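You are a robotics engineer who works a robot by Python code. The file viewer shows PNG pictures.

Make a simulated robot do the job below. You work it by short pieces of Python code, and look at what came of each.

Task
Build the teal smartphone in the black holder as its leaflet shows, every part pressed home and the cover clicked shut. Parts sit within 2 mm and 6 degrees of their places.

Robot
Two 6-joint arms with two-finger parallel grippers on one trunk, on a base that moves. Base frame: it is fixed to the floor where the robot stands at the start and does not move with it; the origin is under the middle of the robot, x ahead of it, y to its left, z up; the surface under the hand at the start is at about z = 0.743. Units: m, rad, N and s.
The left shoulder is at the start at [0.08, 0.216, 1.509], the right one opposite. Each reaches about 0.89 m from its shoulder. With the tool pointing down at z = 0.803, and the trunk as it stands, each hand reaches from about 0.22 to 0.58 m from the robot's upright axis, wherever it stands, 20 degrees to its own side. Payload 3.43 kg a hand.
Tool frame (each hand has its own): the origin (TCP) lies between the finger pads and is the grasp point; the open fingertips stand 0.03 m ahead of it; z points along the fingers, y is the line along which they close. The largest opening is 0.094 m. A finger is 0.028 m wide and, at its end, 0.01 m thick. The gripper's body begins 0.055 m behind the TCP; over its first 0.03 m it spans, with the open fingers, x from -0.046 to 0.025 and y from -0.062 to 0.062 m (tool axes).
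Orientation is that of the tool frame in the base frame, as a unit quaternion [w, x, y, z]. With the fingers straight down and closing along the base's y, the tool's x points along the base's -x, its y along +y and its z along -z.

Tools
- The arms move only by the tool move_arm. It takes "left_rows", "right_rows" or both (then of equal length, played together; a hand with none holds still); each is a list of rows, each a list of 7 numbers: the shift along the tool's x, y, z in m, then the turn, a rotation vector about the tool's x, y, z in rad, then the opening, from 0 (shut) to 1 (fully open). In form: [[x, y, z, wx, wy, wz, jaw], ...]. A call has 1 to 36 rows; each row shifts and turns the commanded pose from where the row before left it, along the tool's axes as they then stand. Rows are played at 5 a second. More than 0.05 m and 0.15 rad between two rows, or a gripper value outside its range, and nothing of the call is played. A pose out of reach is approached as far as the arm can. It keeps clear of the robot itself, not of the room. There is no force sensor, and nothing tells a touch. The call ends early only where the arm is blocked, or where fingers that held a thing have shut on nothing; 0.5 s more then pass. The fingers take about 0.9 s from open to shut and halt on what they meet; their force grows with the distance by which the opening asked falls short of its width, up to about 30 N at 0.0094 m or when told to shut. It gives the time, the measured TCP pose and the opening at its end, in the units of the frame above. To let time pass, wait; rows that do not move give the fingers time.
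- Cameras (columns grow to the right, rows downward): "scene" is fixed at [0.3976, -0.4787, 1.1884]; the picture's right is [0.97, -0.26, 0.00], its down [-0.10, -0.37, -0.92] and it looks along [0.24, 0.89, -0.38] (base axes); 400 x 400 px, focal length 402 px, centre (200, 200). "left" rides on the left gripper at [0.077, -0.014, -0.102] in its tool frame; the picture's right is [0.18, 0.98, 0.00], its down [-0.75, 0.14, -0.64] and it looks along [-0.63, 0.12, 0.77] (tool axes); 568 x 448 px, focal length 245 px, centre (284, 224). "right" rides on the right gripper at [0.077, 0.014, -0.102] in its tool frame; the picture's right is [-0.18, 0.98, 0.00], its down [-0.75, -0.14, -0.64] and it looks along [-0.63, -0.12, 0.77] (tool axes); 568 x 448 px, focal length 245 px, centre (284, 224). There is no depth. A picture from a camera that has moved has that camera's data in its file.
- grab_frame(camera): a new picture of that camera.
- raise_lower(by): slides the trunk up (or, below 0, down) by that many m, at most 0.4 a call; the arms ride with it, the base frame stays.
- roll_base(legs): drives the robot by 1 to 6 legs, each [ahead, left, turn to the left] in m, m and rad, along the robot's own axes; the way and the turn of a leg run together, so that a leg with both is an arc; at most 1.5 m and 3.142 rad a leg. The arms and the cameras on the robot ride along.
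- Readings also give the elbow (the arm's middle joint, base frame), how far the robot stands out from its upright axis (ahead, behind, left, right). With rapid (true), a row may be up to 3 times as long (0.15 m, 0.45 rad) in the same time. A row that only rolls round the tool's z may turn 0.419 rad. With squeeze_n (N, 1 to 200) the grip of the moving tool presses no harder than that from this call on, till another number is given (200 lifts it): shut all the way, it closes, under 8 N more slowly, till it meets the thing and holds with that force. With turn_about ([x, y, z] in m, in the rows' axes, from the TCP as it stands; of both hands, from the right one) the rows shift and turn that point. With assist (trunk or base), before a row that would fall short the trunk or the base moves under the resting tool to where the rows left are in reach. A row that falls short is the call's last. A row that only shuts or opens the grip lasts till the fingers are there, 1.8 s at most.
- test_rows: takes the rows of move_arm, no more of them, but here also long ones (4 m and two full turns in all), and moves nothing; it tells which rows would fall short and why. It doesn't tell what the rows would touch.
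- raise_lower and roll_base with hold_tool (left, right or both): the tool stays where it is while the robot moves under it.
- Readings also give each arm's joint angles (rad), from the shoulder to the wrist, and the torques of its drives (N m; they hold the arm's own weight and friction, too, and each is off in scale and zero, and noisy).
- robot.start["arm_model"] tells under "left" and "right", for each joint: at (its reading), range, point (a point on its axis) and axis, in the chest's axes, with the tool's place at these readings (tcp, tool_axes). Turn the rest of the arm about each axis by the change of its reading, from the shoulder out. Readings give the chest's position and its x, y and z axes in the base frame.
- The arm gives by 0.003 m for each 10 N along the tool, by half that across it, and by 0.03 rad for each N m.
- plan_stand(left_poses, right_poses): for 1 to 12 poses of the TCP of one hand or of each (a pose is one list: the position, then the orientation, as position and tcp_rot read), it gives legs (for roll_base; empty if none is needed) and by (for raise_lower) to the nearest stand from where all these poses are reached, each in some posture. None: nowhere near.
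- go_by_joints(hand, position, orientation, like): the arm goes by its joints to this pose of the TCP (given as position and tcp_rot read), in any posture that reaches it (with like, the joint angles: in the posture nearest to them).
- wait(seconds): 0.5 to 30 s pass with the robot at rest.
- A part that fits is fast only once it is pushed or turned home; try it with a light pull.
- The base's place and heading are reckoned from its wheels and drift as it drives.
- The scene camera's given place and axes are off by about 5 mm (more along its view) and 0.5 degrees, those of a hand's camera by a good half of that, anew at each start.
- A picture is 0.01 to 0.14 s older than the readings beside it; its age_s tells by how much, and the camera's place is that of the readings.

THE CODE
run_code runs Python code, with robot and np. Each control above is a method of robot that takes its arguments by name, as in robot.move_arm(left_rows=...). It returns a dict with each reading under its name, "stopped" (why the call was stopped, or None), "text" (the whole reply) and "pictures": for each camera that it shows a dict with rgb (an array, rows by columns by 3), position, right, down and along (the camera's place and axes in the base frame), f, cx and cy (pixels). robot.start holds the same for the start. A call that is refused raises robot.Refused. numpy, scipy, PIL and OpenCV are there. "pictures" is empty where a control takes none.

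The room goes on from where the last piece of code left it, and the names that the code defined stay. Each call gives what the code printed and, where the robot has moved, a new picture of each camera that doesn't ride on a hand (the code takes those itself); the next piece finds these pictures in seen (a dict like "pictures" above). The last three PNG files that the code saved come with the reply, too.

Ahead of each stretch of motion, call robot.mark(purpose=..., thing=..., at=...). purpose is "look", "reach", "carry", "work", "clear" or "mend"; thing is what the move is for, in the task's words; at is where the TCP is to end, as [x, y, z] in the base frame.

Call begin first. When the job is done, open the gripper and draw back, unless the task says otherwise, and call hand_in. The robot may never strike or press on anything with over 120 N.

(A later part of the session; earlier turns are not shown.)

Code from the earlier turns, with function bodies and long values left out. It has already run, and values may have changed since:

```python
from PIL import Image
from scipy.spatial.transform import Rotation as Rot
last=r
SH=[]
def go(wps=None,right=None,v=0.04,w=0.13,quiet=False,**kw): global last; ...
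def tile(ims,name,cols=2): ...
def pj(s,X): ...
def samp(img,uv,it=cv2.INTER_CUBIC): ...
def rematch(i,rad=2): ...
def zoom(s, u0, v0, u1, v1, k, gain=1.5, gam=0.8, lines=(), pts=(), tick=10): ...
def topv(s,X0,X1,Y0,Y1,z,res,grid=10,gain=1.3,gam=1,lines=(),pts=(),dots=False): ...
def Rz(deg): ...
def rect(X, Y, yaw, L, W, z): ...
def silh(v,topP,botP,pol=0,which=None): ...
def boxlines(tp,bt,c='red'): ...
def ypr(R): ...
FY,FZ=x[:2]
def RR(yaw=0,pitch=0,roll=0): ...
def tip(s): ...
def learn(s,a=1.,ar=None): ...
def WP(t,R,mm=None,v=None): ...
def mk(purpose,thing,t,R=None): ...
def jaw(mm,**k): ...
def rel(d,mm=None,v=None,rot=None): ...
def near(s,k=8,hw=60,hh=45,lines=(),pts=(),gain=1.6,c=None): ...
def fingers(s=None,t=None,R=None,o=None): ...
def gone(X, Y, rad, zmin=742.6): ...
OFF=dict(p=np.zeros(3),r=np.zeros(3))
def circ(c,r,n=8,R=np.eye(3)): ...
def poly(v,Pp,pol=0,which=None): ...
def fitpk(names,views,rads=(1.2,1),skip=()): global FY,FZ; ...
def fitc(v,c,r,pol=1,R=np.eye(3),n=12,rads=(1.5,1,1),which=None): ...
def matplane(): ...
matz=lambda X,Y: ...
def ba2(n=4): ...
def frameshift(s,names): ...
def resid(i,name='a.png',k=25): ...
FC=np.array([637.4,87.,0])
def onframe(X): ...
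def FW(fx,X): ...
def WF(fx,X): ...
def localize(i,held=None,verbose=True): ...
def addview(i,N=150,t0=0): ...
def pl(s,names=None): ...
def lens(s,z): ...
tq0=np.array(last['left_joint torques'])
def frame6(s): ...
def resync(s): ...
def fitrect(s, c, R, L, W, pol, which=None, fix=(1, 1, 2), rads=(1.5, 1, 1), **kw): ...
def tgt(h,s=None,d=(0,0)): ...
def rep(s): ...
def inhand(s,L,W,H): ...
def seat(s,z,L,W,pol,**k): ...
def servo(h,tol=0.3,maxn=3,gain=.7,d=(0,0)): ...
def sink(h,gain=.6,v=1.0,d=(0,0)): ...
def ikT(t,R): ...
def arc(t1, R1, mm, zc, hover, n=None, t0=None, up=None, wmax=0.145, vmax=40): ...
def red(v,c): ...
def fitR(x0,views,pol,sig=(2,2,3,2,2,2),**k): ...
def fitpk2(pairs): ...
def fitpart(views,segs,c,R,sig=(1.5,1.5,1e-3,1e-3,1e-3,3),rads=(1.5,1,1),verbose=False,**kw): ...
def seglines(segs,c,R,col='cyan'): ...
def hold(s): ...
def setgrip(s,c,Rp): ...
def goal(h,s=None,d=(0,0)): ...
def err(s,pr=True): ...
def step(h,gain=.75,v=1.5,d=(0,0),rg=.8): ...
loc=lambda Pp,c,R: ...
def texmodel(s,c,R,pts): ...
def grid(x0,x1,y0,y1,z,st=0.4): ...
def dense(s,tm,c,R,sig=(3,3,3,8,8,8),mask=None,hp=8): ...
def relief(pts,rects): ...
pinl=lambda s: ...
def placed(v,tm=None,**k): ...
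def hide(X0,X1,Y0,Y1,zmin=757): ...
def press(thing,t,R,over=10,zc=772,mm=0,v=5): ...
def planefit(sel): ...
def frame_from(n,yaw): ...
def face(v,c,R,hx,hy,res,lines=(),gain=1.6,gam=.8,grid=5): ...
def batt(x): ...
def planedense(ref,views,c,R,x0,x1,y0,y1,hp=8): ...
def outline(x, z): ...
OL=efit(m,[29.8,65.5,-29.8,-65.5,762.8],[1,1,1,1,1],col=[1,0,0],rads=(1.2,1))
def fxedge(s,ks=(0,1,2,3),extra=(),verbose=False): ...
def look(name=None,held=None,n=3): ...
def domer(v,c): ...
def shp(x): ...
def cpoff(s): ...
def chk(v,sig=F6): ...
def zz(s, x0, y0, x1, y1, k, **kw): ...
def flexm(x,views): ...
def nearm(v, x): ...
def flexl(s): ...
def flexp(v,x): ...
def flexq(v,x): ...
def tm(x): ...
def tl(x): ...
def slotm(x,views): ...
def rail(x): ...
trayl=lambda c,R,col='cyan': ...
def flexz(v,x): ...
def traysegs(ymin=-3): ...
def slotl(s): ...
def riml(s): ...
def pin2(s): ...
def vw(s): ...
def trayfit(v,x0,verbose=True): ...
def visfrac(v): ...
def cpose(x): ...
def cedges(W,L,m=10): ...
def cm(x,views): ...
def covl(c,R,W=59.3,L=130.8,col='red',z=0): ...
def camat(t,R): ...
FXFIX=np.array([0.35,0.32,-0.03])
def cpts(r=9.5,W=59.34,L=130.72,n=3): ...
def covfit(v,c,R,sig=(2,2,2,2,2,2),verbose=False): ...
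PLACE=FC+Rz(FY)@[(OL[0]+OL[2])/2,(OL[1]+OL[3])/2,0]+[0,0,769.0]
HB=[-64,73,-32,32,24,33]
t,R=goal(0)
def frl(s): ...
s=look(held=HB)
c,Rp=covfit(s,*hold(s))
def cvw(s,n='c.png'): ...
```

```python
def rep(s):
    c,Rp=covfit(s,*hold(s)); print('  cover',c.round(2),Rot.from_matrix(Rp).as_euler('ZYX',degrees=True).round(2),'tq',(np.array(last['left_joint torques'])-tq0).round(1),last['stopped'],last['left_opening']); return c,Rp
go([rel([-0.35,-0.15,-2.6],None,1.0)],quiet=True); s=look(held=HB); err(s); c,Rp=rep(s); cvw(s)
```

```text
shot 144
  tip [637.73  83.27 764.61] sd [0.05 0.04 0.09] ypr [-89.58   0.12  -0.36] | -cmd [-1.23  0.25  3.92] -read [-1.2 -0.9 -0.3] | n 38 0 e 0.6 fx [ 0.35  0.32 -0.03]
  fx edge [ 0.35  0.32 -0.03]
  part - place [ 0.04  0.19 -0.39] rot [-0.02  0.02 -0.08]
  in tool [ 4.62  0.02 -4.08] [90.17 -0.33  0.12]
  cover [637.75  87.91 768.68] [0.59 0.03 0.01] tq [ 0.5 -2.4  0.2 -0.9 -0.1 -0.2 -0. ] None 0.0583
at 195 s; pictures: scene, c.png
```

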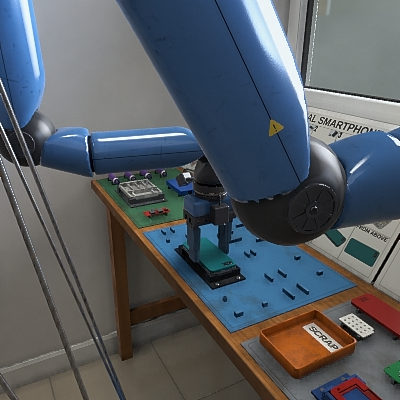

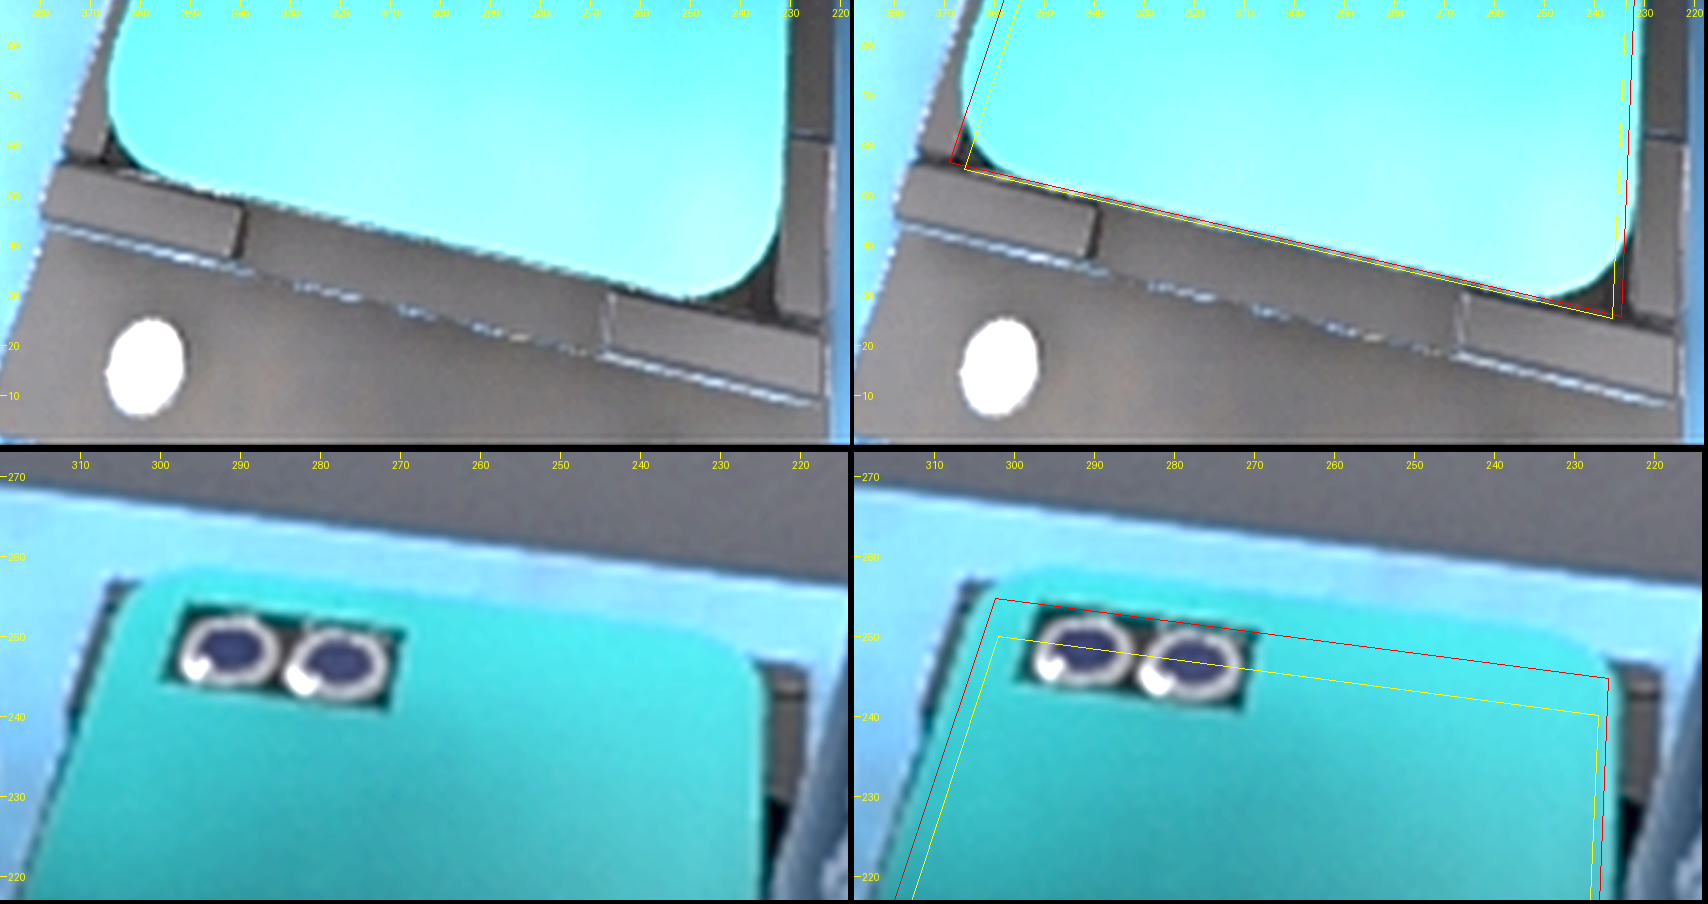

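```python
t,R=tip(s); mk('work','cover',t,R)
go([rel([0,0,-11],None,2.8)],squeeze_n=200,quiet=True); s=look(held=HB); err(s); c,Rp=rep(s); cvw(s)
if last['stopped']: resync(s)
```

```text
shot 145
  tip [637.78  83.2  764.39] sd [0.05 0.04 0.09] ypr [-89.54   0.04  -0.28] | -cmd [-1.18  0.18 14.7 ] -read [-1.2 -1.  -0.4] | n 36 0 e 0.62 fx [ 0.35  0.32 -0.03]
  fx edge [ 0.35  0.32 -0.03]
  part - place [ 0.07  0.11 -0.61] rot [ 0.06 -0.06 -0.04]
  in tool [ 4.64  0.02 -4.18] [90.14 -0.16  0.1 ]
  cover [637.78  87.84 768.57] [0.6  0.12 0.06] tq [-1.4 -9.6  0.1 -7.8  0.5  0.8  0. ] None 0.0582
at 196 s; pictures: scene, c.png
```

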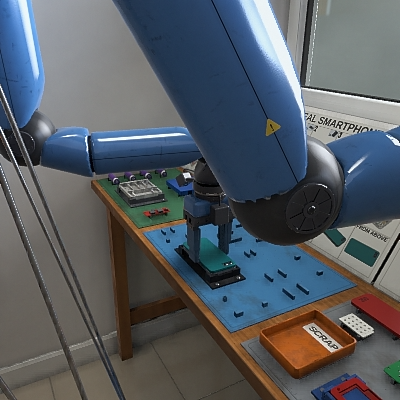

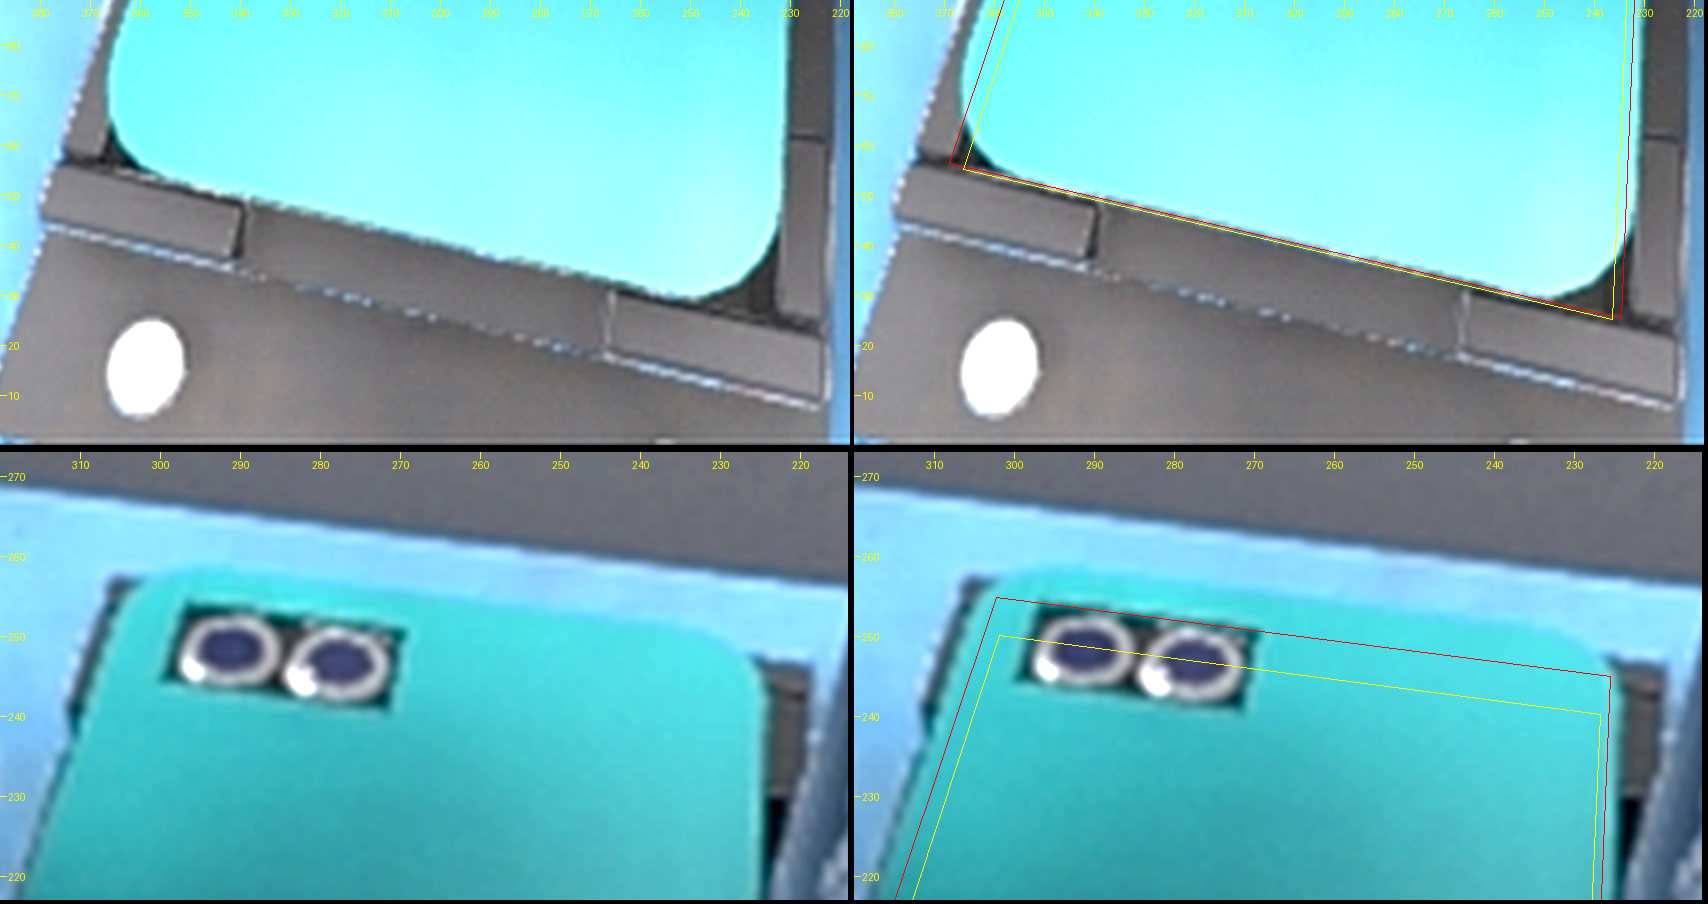

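```python
s1=SH[-1]
go([rel([0,0,12],None,6),rel([0,0,14.2],None,1.2)],quiet=True); s=look(held=HB); err(s); c,Rp=rep(s)
tile([zoom(SH[i],262,232,308,262,13,gain=2) for i in (143,144,145,len(SH)-1)],'c.png',2)
```

```text
shot 146
  tip [637.73  83.24 765.22] sd [0.05 0.04 0.08] ypr [-89.57   0.1   -0.35] | -cmd [-1.23  0.22  1.34] -read [-1.6 -0.6 -0.2] | n 37 0 e 0.58 fx [ 0.35  0.32 -0.03]
  fx edge [ 0.35  0.32 -0.03]
  part - place [0.03 0.15 0.22] rot [ 0.    0.01 -0.06]
  in tool [ 4.65  0.03 -4.18] [90.15 -0.08  0.05]
  cover [637.75  87.9  769.4 ] [ 0.58  0.27 -0.05] tq [ 0.4 -1.7  0.1  1.  -0.1 -0.2 -0. ] None 0.0582
at 197 s; pictures: scene, c.png
```

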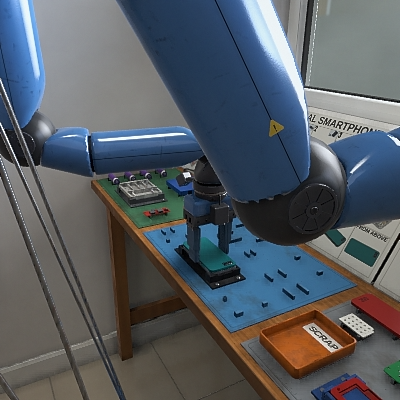

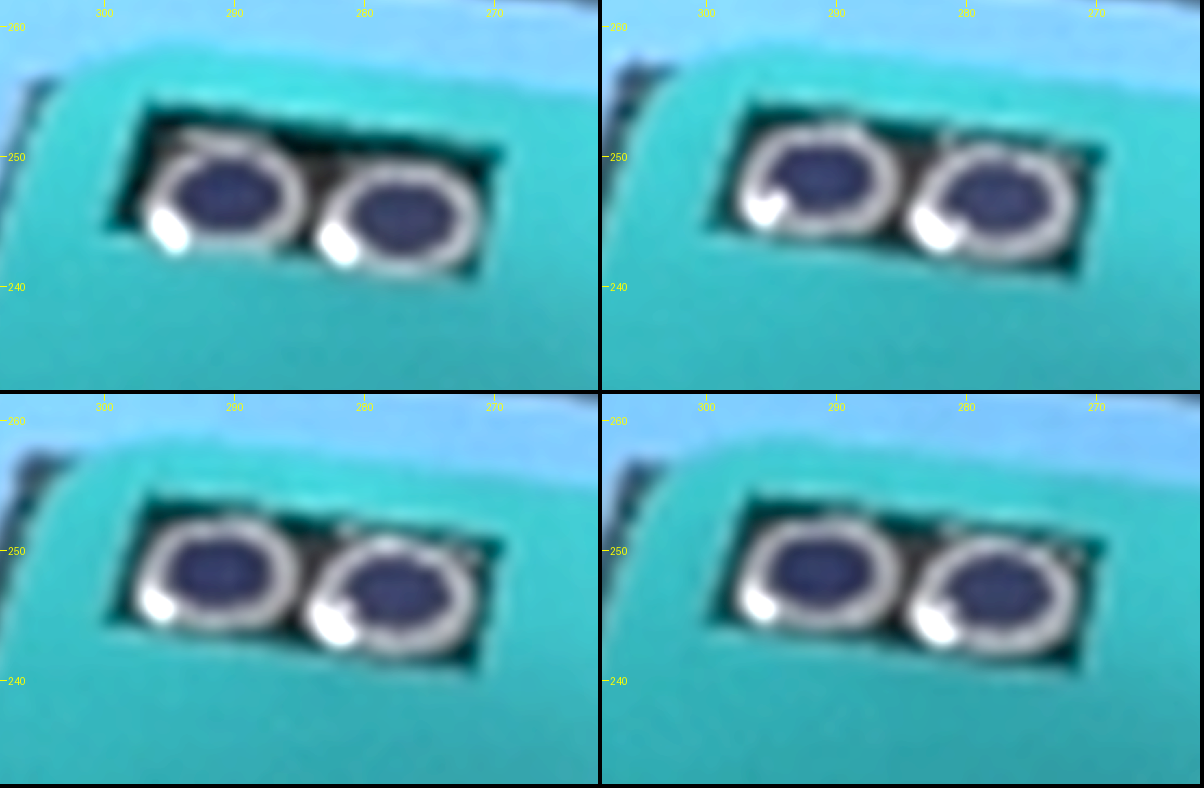

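```python
def shift(a,b,u0,v0,u1,v1):
    U,V=np.meshgrid(np.arange(u0,u1,.5),np.arange(v0,v1,.5)); P=np.stack([U,V],-1)
    A=samp(SH[a]['im'],P).astype(float)
    best=min(((np.mean(((lambda B:B/B.mean((0,1))-A/A.mean((0,1)))(samp(SH[b]['im'],P+[du,dv]).astype(float)))**2),du,dv) for du in np.arange(-1.5,1.51,.0625) for dv in np.arange(-2,2.01,.0625)))
    return np.round(best[1:],2)
for a,b in ((145,143),(145,144),(145,146)):
    print(a,b,'lens',shift(a,b,287,245,295,251.5),shift(a,b,273,243,281,250),'holder',shift(a,b,304,252,311,261),shift(a,b,214,240,222,251),'cover edge',shift(a,b,226,243,240,254))
```

```text
145 143 lens [-0.88 -1.31] [-0.44 -1.44] holder [-0.31 -1.38] [ 0.12 -1.31] cover edge [ 0.19 -0.19]
145 144 lens [-0.19  0.12] [0.   0.06] holder [ 0.31 -0.44] [ 0.12 -0.19] cover edge [ 0.   -0.19]
145 146 lens [0.06 0.06] [0.06 0.06] holder [ 0.12 -0.75] [ 0.44 -0.81] cover edge [-0.31 -0.25]
at 197 s; pictures: none, as the robot has not moved
```

```python
v=SH[137]; xs=np.arange(605.5,611.6,0.25)
print('      ',' '.join(f'{q%10:4.2f}' for q in xs))
for nm,ys,ch in (('frameL',np.arange(64,75,.4),1),('tray G',np.arange(48,60,.4),1),('tray R',np.arange(48,60,.4),0),('frameR',np.arange(37,44,.4),1)):
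    P=np.array([[FW(FXFIX,[x+(54-y)*.0124,y,762.8]) for x in xs] for y in ys]); a=samp(v['rgb'].astype(np.float32),pj(v,P))[...,ch].mean(0)
    print(nm,' '.join(f'{q:4.0f}' for q in a))
print(v['C'])
topv(v,602,616,36,72,762.7,0.03,grid=2,gain=1.6,gam=.8).save('a.png')
```

```text
5.50 5.75 6.00 6.25 6.50 6.75 7.00 7.25 7.50 7.75 8.00 8.25 8.50 8.75 9.00 9.25 9.50 9.75 0.00 0.25 0.50 0.75 1.00 1.25 1.50
frameL   38   37   37   37   37   36   36   34   31   34   56   92  119  124  120  118  116  109  101  108  127  136  130  116  104
tray G   35   35   35   34   34   34   34   33   32   33   42   62   85   99  103  101   99   98  101  111  123  123  108   92   92
tray R   36   36   36   36   36   36   36   34   31   27   28   38   48   51   49   47   51   61   77   98  118  122  108   91   91
frameR    9    9    8    8    8    8    6    3    6   25   60   99  126  132  130  128  125  115  102  100  110  114  104   88   82
[616.22270125 135.78571188 931.54449047]
at 197 s; pictures: a.png
```

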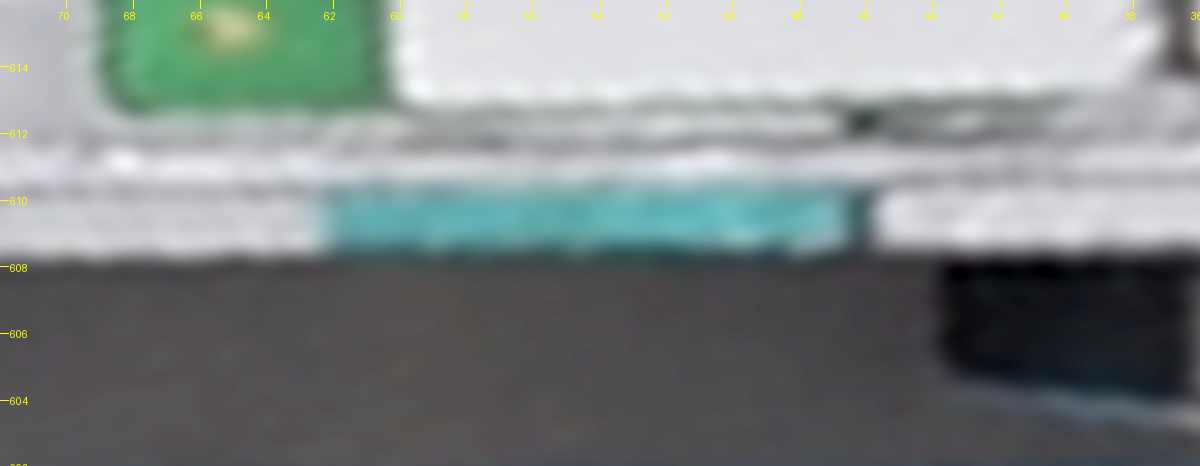

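```python
go([rel([0,0,-3.2],None,1.6)],quiet=True); s=look(held=HB); c,Rp=rep(s)
tE=np.array([555,80,835.]); RE=RR(-89.5)
if abs(c[2]-768.65)<0.3:
    mk('clear','cover',tE,RE)
    go([(None,None,72/94)],quiet=True); print(last['left_opening'])
    OFF['r']=np.zeros(3)
    go([rel([0,0,18],78,18),rel([-15,0,42],88,40),WP(tE,RE,94,40)]); s=look('a.png')
    c,Rp=covfit(s,c,Rp,sig=(2,2,.01,.01,.01,2)); print(c.round(2))
    near(s,6,110,90,c=np.array([630,87,765.]),gain=2.2).save('b.png')
```

```text
shot 147
  tip [637.75  83.25 764.48] sd [0.05 0.04 0.09] ypr [-89.56   0.07  -0.34] | -cmd [-1.21  0.23  3.79] -read [-1.2 -0.6 -0.8] | n 37 0 e 0.63 fx [ 0.35  0.32 -0.03]
  fx edge [ 0.35  0.32 -0.03]
  in tool [ 4.64  0.03 -4.18] [90.15 -0.14  0.1 ]
  cover [637.77  87.89 768.66] [0.6  0.21 0.03] tq [-0.1 -2.   0.1 -0.9 -0.1  0.2  0. ] None 0.0582
0.0723
left t 199.7 n 4 T [0.5571 0.08   0.8659] err mm [-0.1  0.   3.2] deg [-0.02 -0.16  0.04] open 0.0935  
shot 148
  tip [555.39  79.78 835.91] sd [0.07 0.11 0.22] ypr [-89.55  -0.17   0.23] | -cmd [-1.8  -0.18  3.03] -read [-0.6 -1.   0.7] | n 59 0 e 1.13 fx [ 0.35  0.32 -0.03]
  fx edge [0.35 0.32 0.12]
  in tool [ 7.16 82.06 67.57] [90.1   0.24 -0.14]
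[637.65  87.79 768.69]
at 200 s; pictures: scene, a.png, b.png
```

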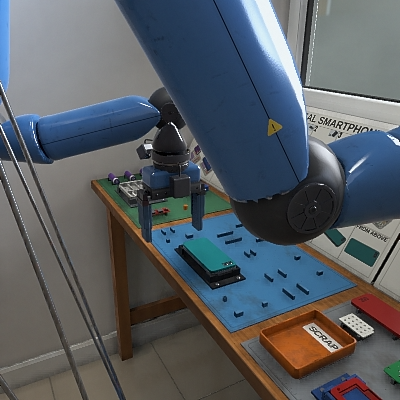

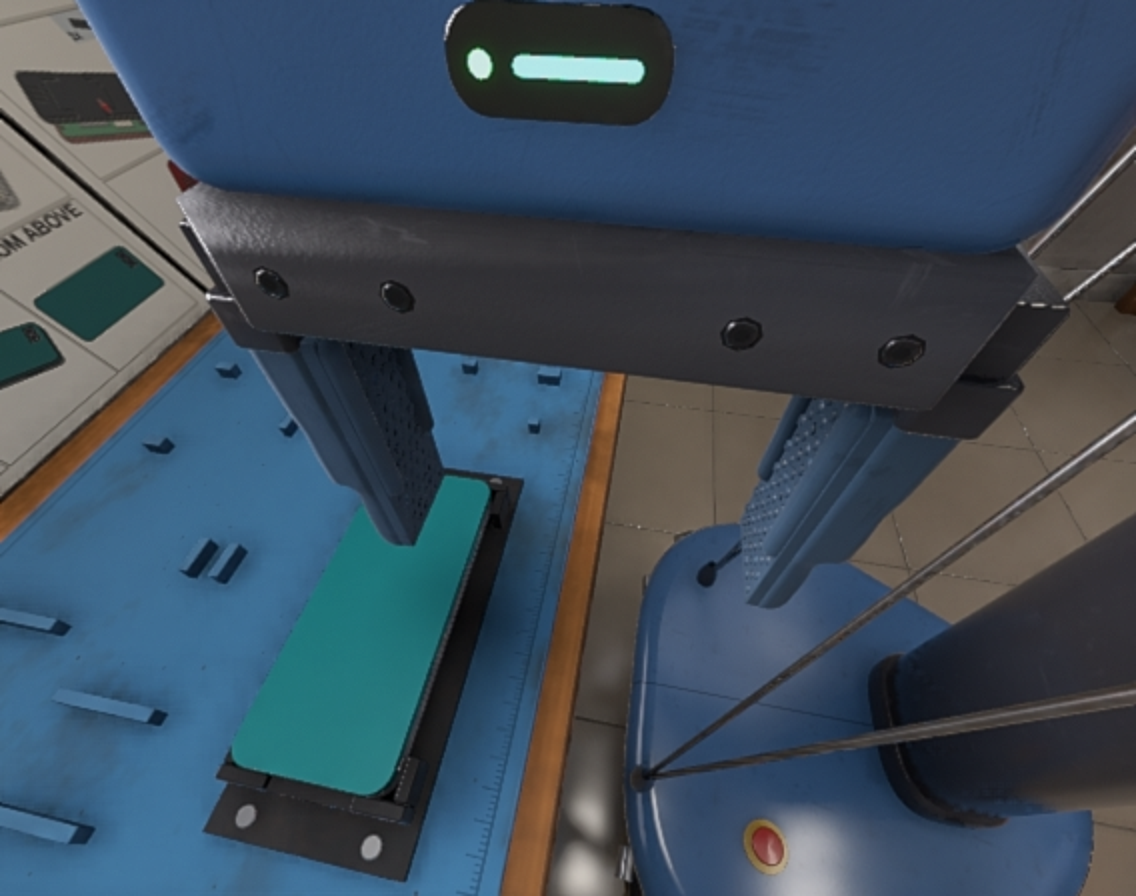

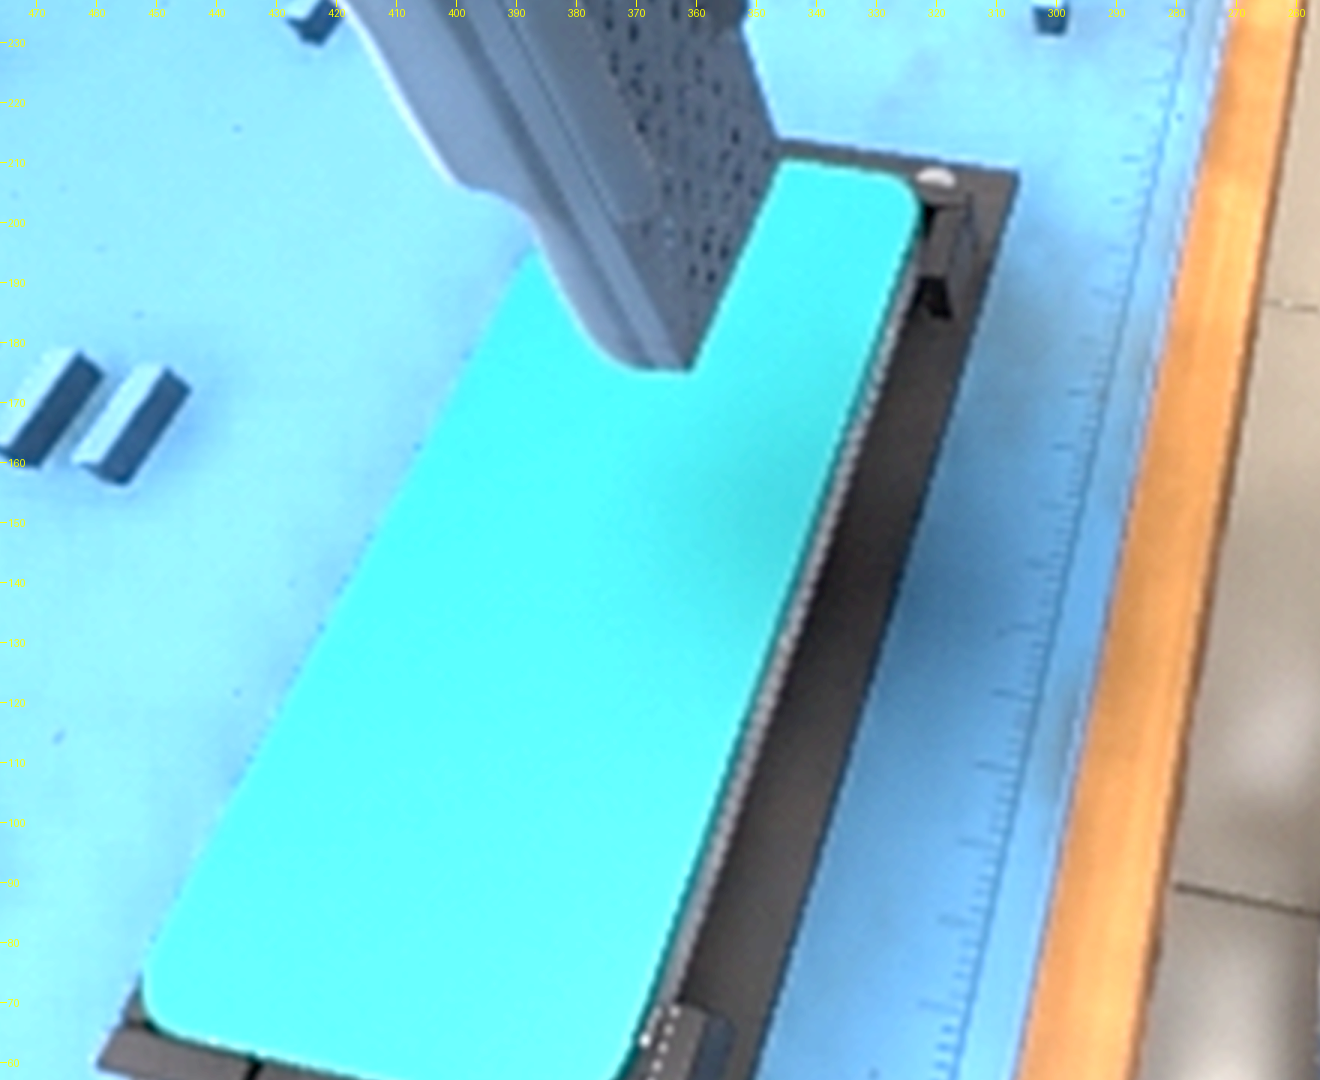

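```python
a=robot.start['pictures']['scene']['rgb']; b=seen['scene']['rgb']
tile([Image.fromarray(q[150:400,80:400]).resize((896,700),Image.LANCZOS) for q in (a,b)],'c.png',2)
c,Rp=covfit(SH[-1],c,Rp,sig=(2,2,2,2,2,2)); print(c.round(2),Rot.from_matrix(Rp).as_euler('ZYX',degrees=True).round(2))
```

```text
in tool [ 7.17 81.86 67.1 ] [90.23  0.24  0.12]
[637.45  87.8  769.16] [0.68 0.02 0.29]
at 200 s; pictures: c.png
```

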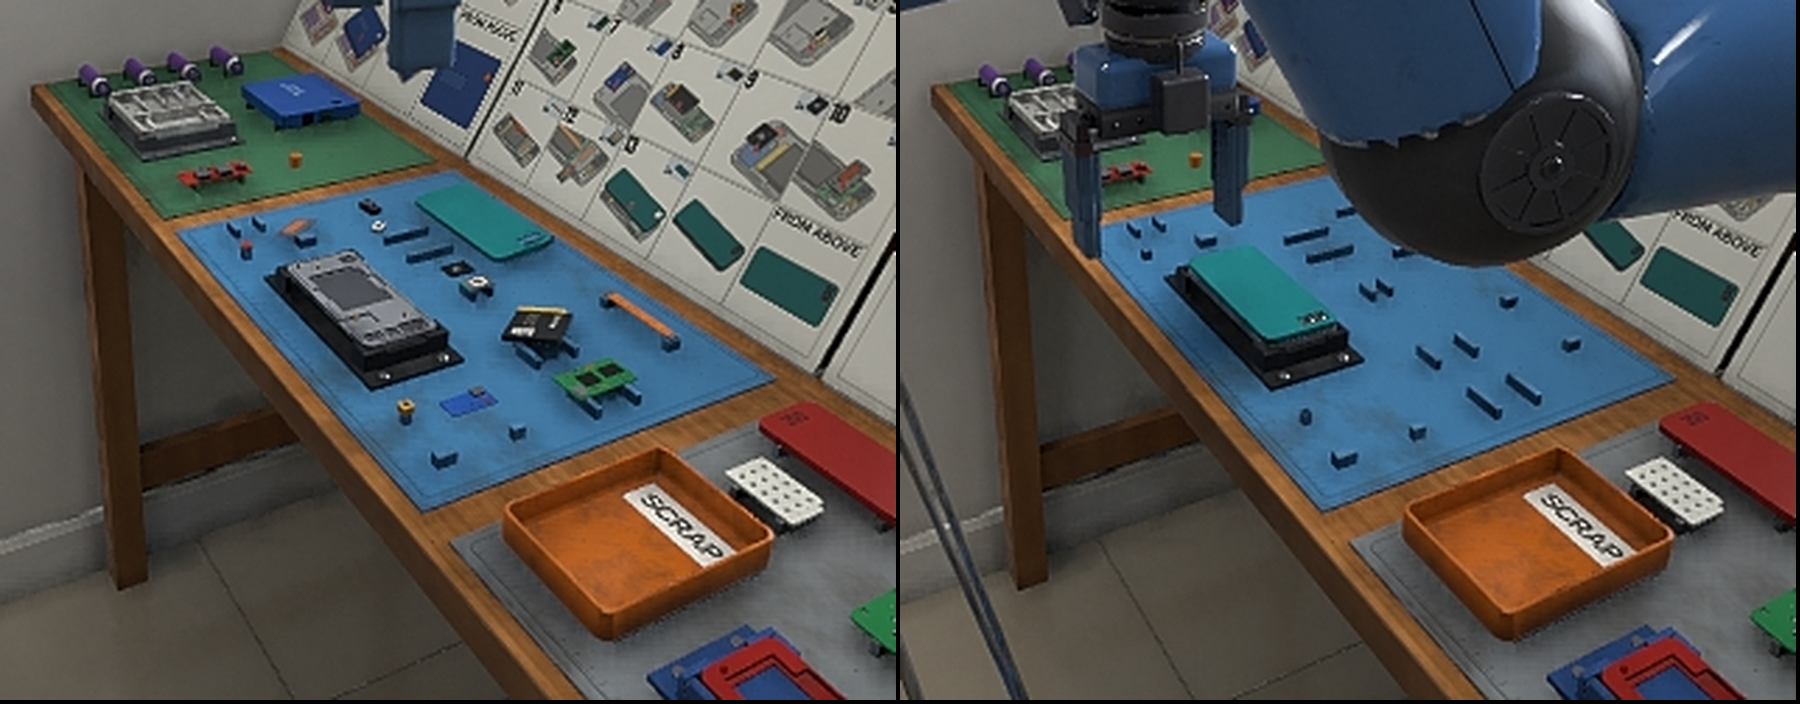

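Request:
hand_in()

```text
Handed in.
```

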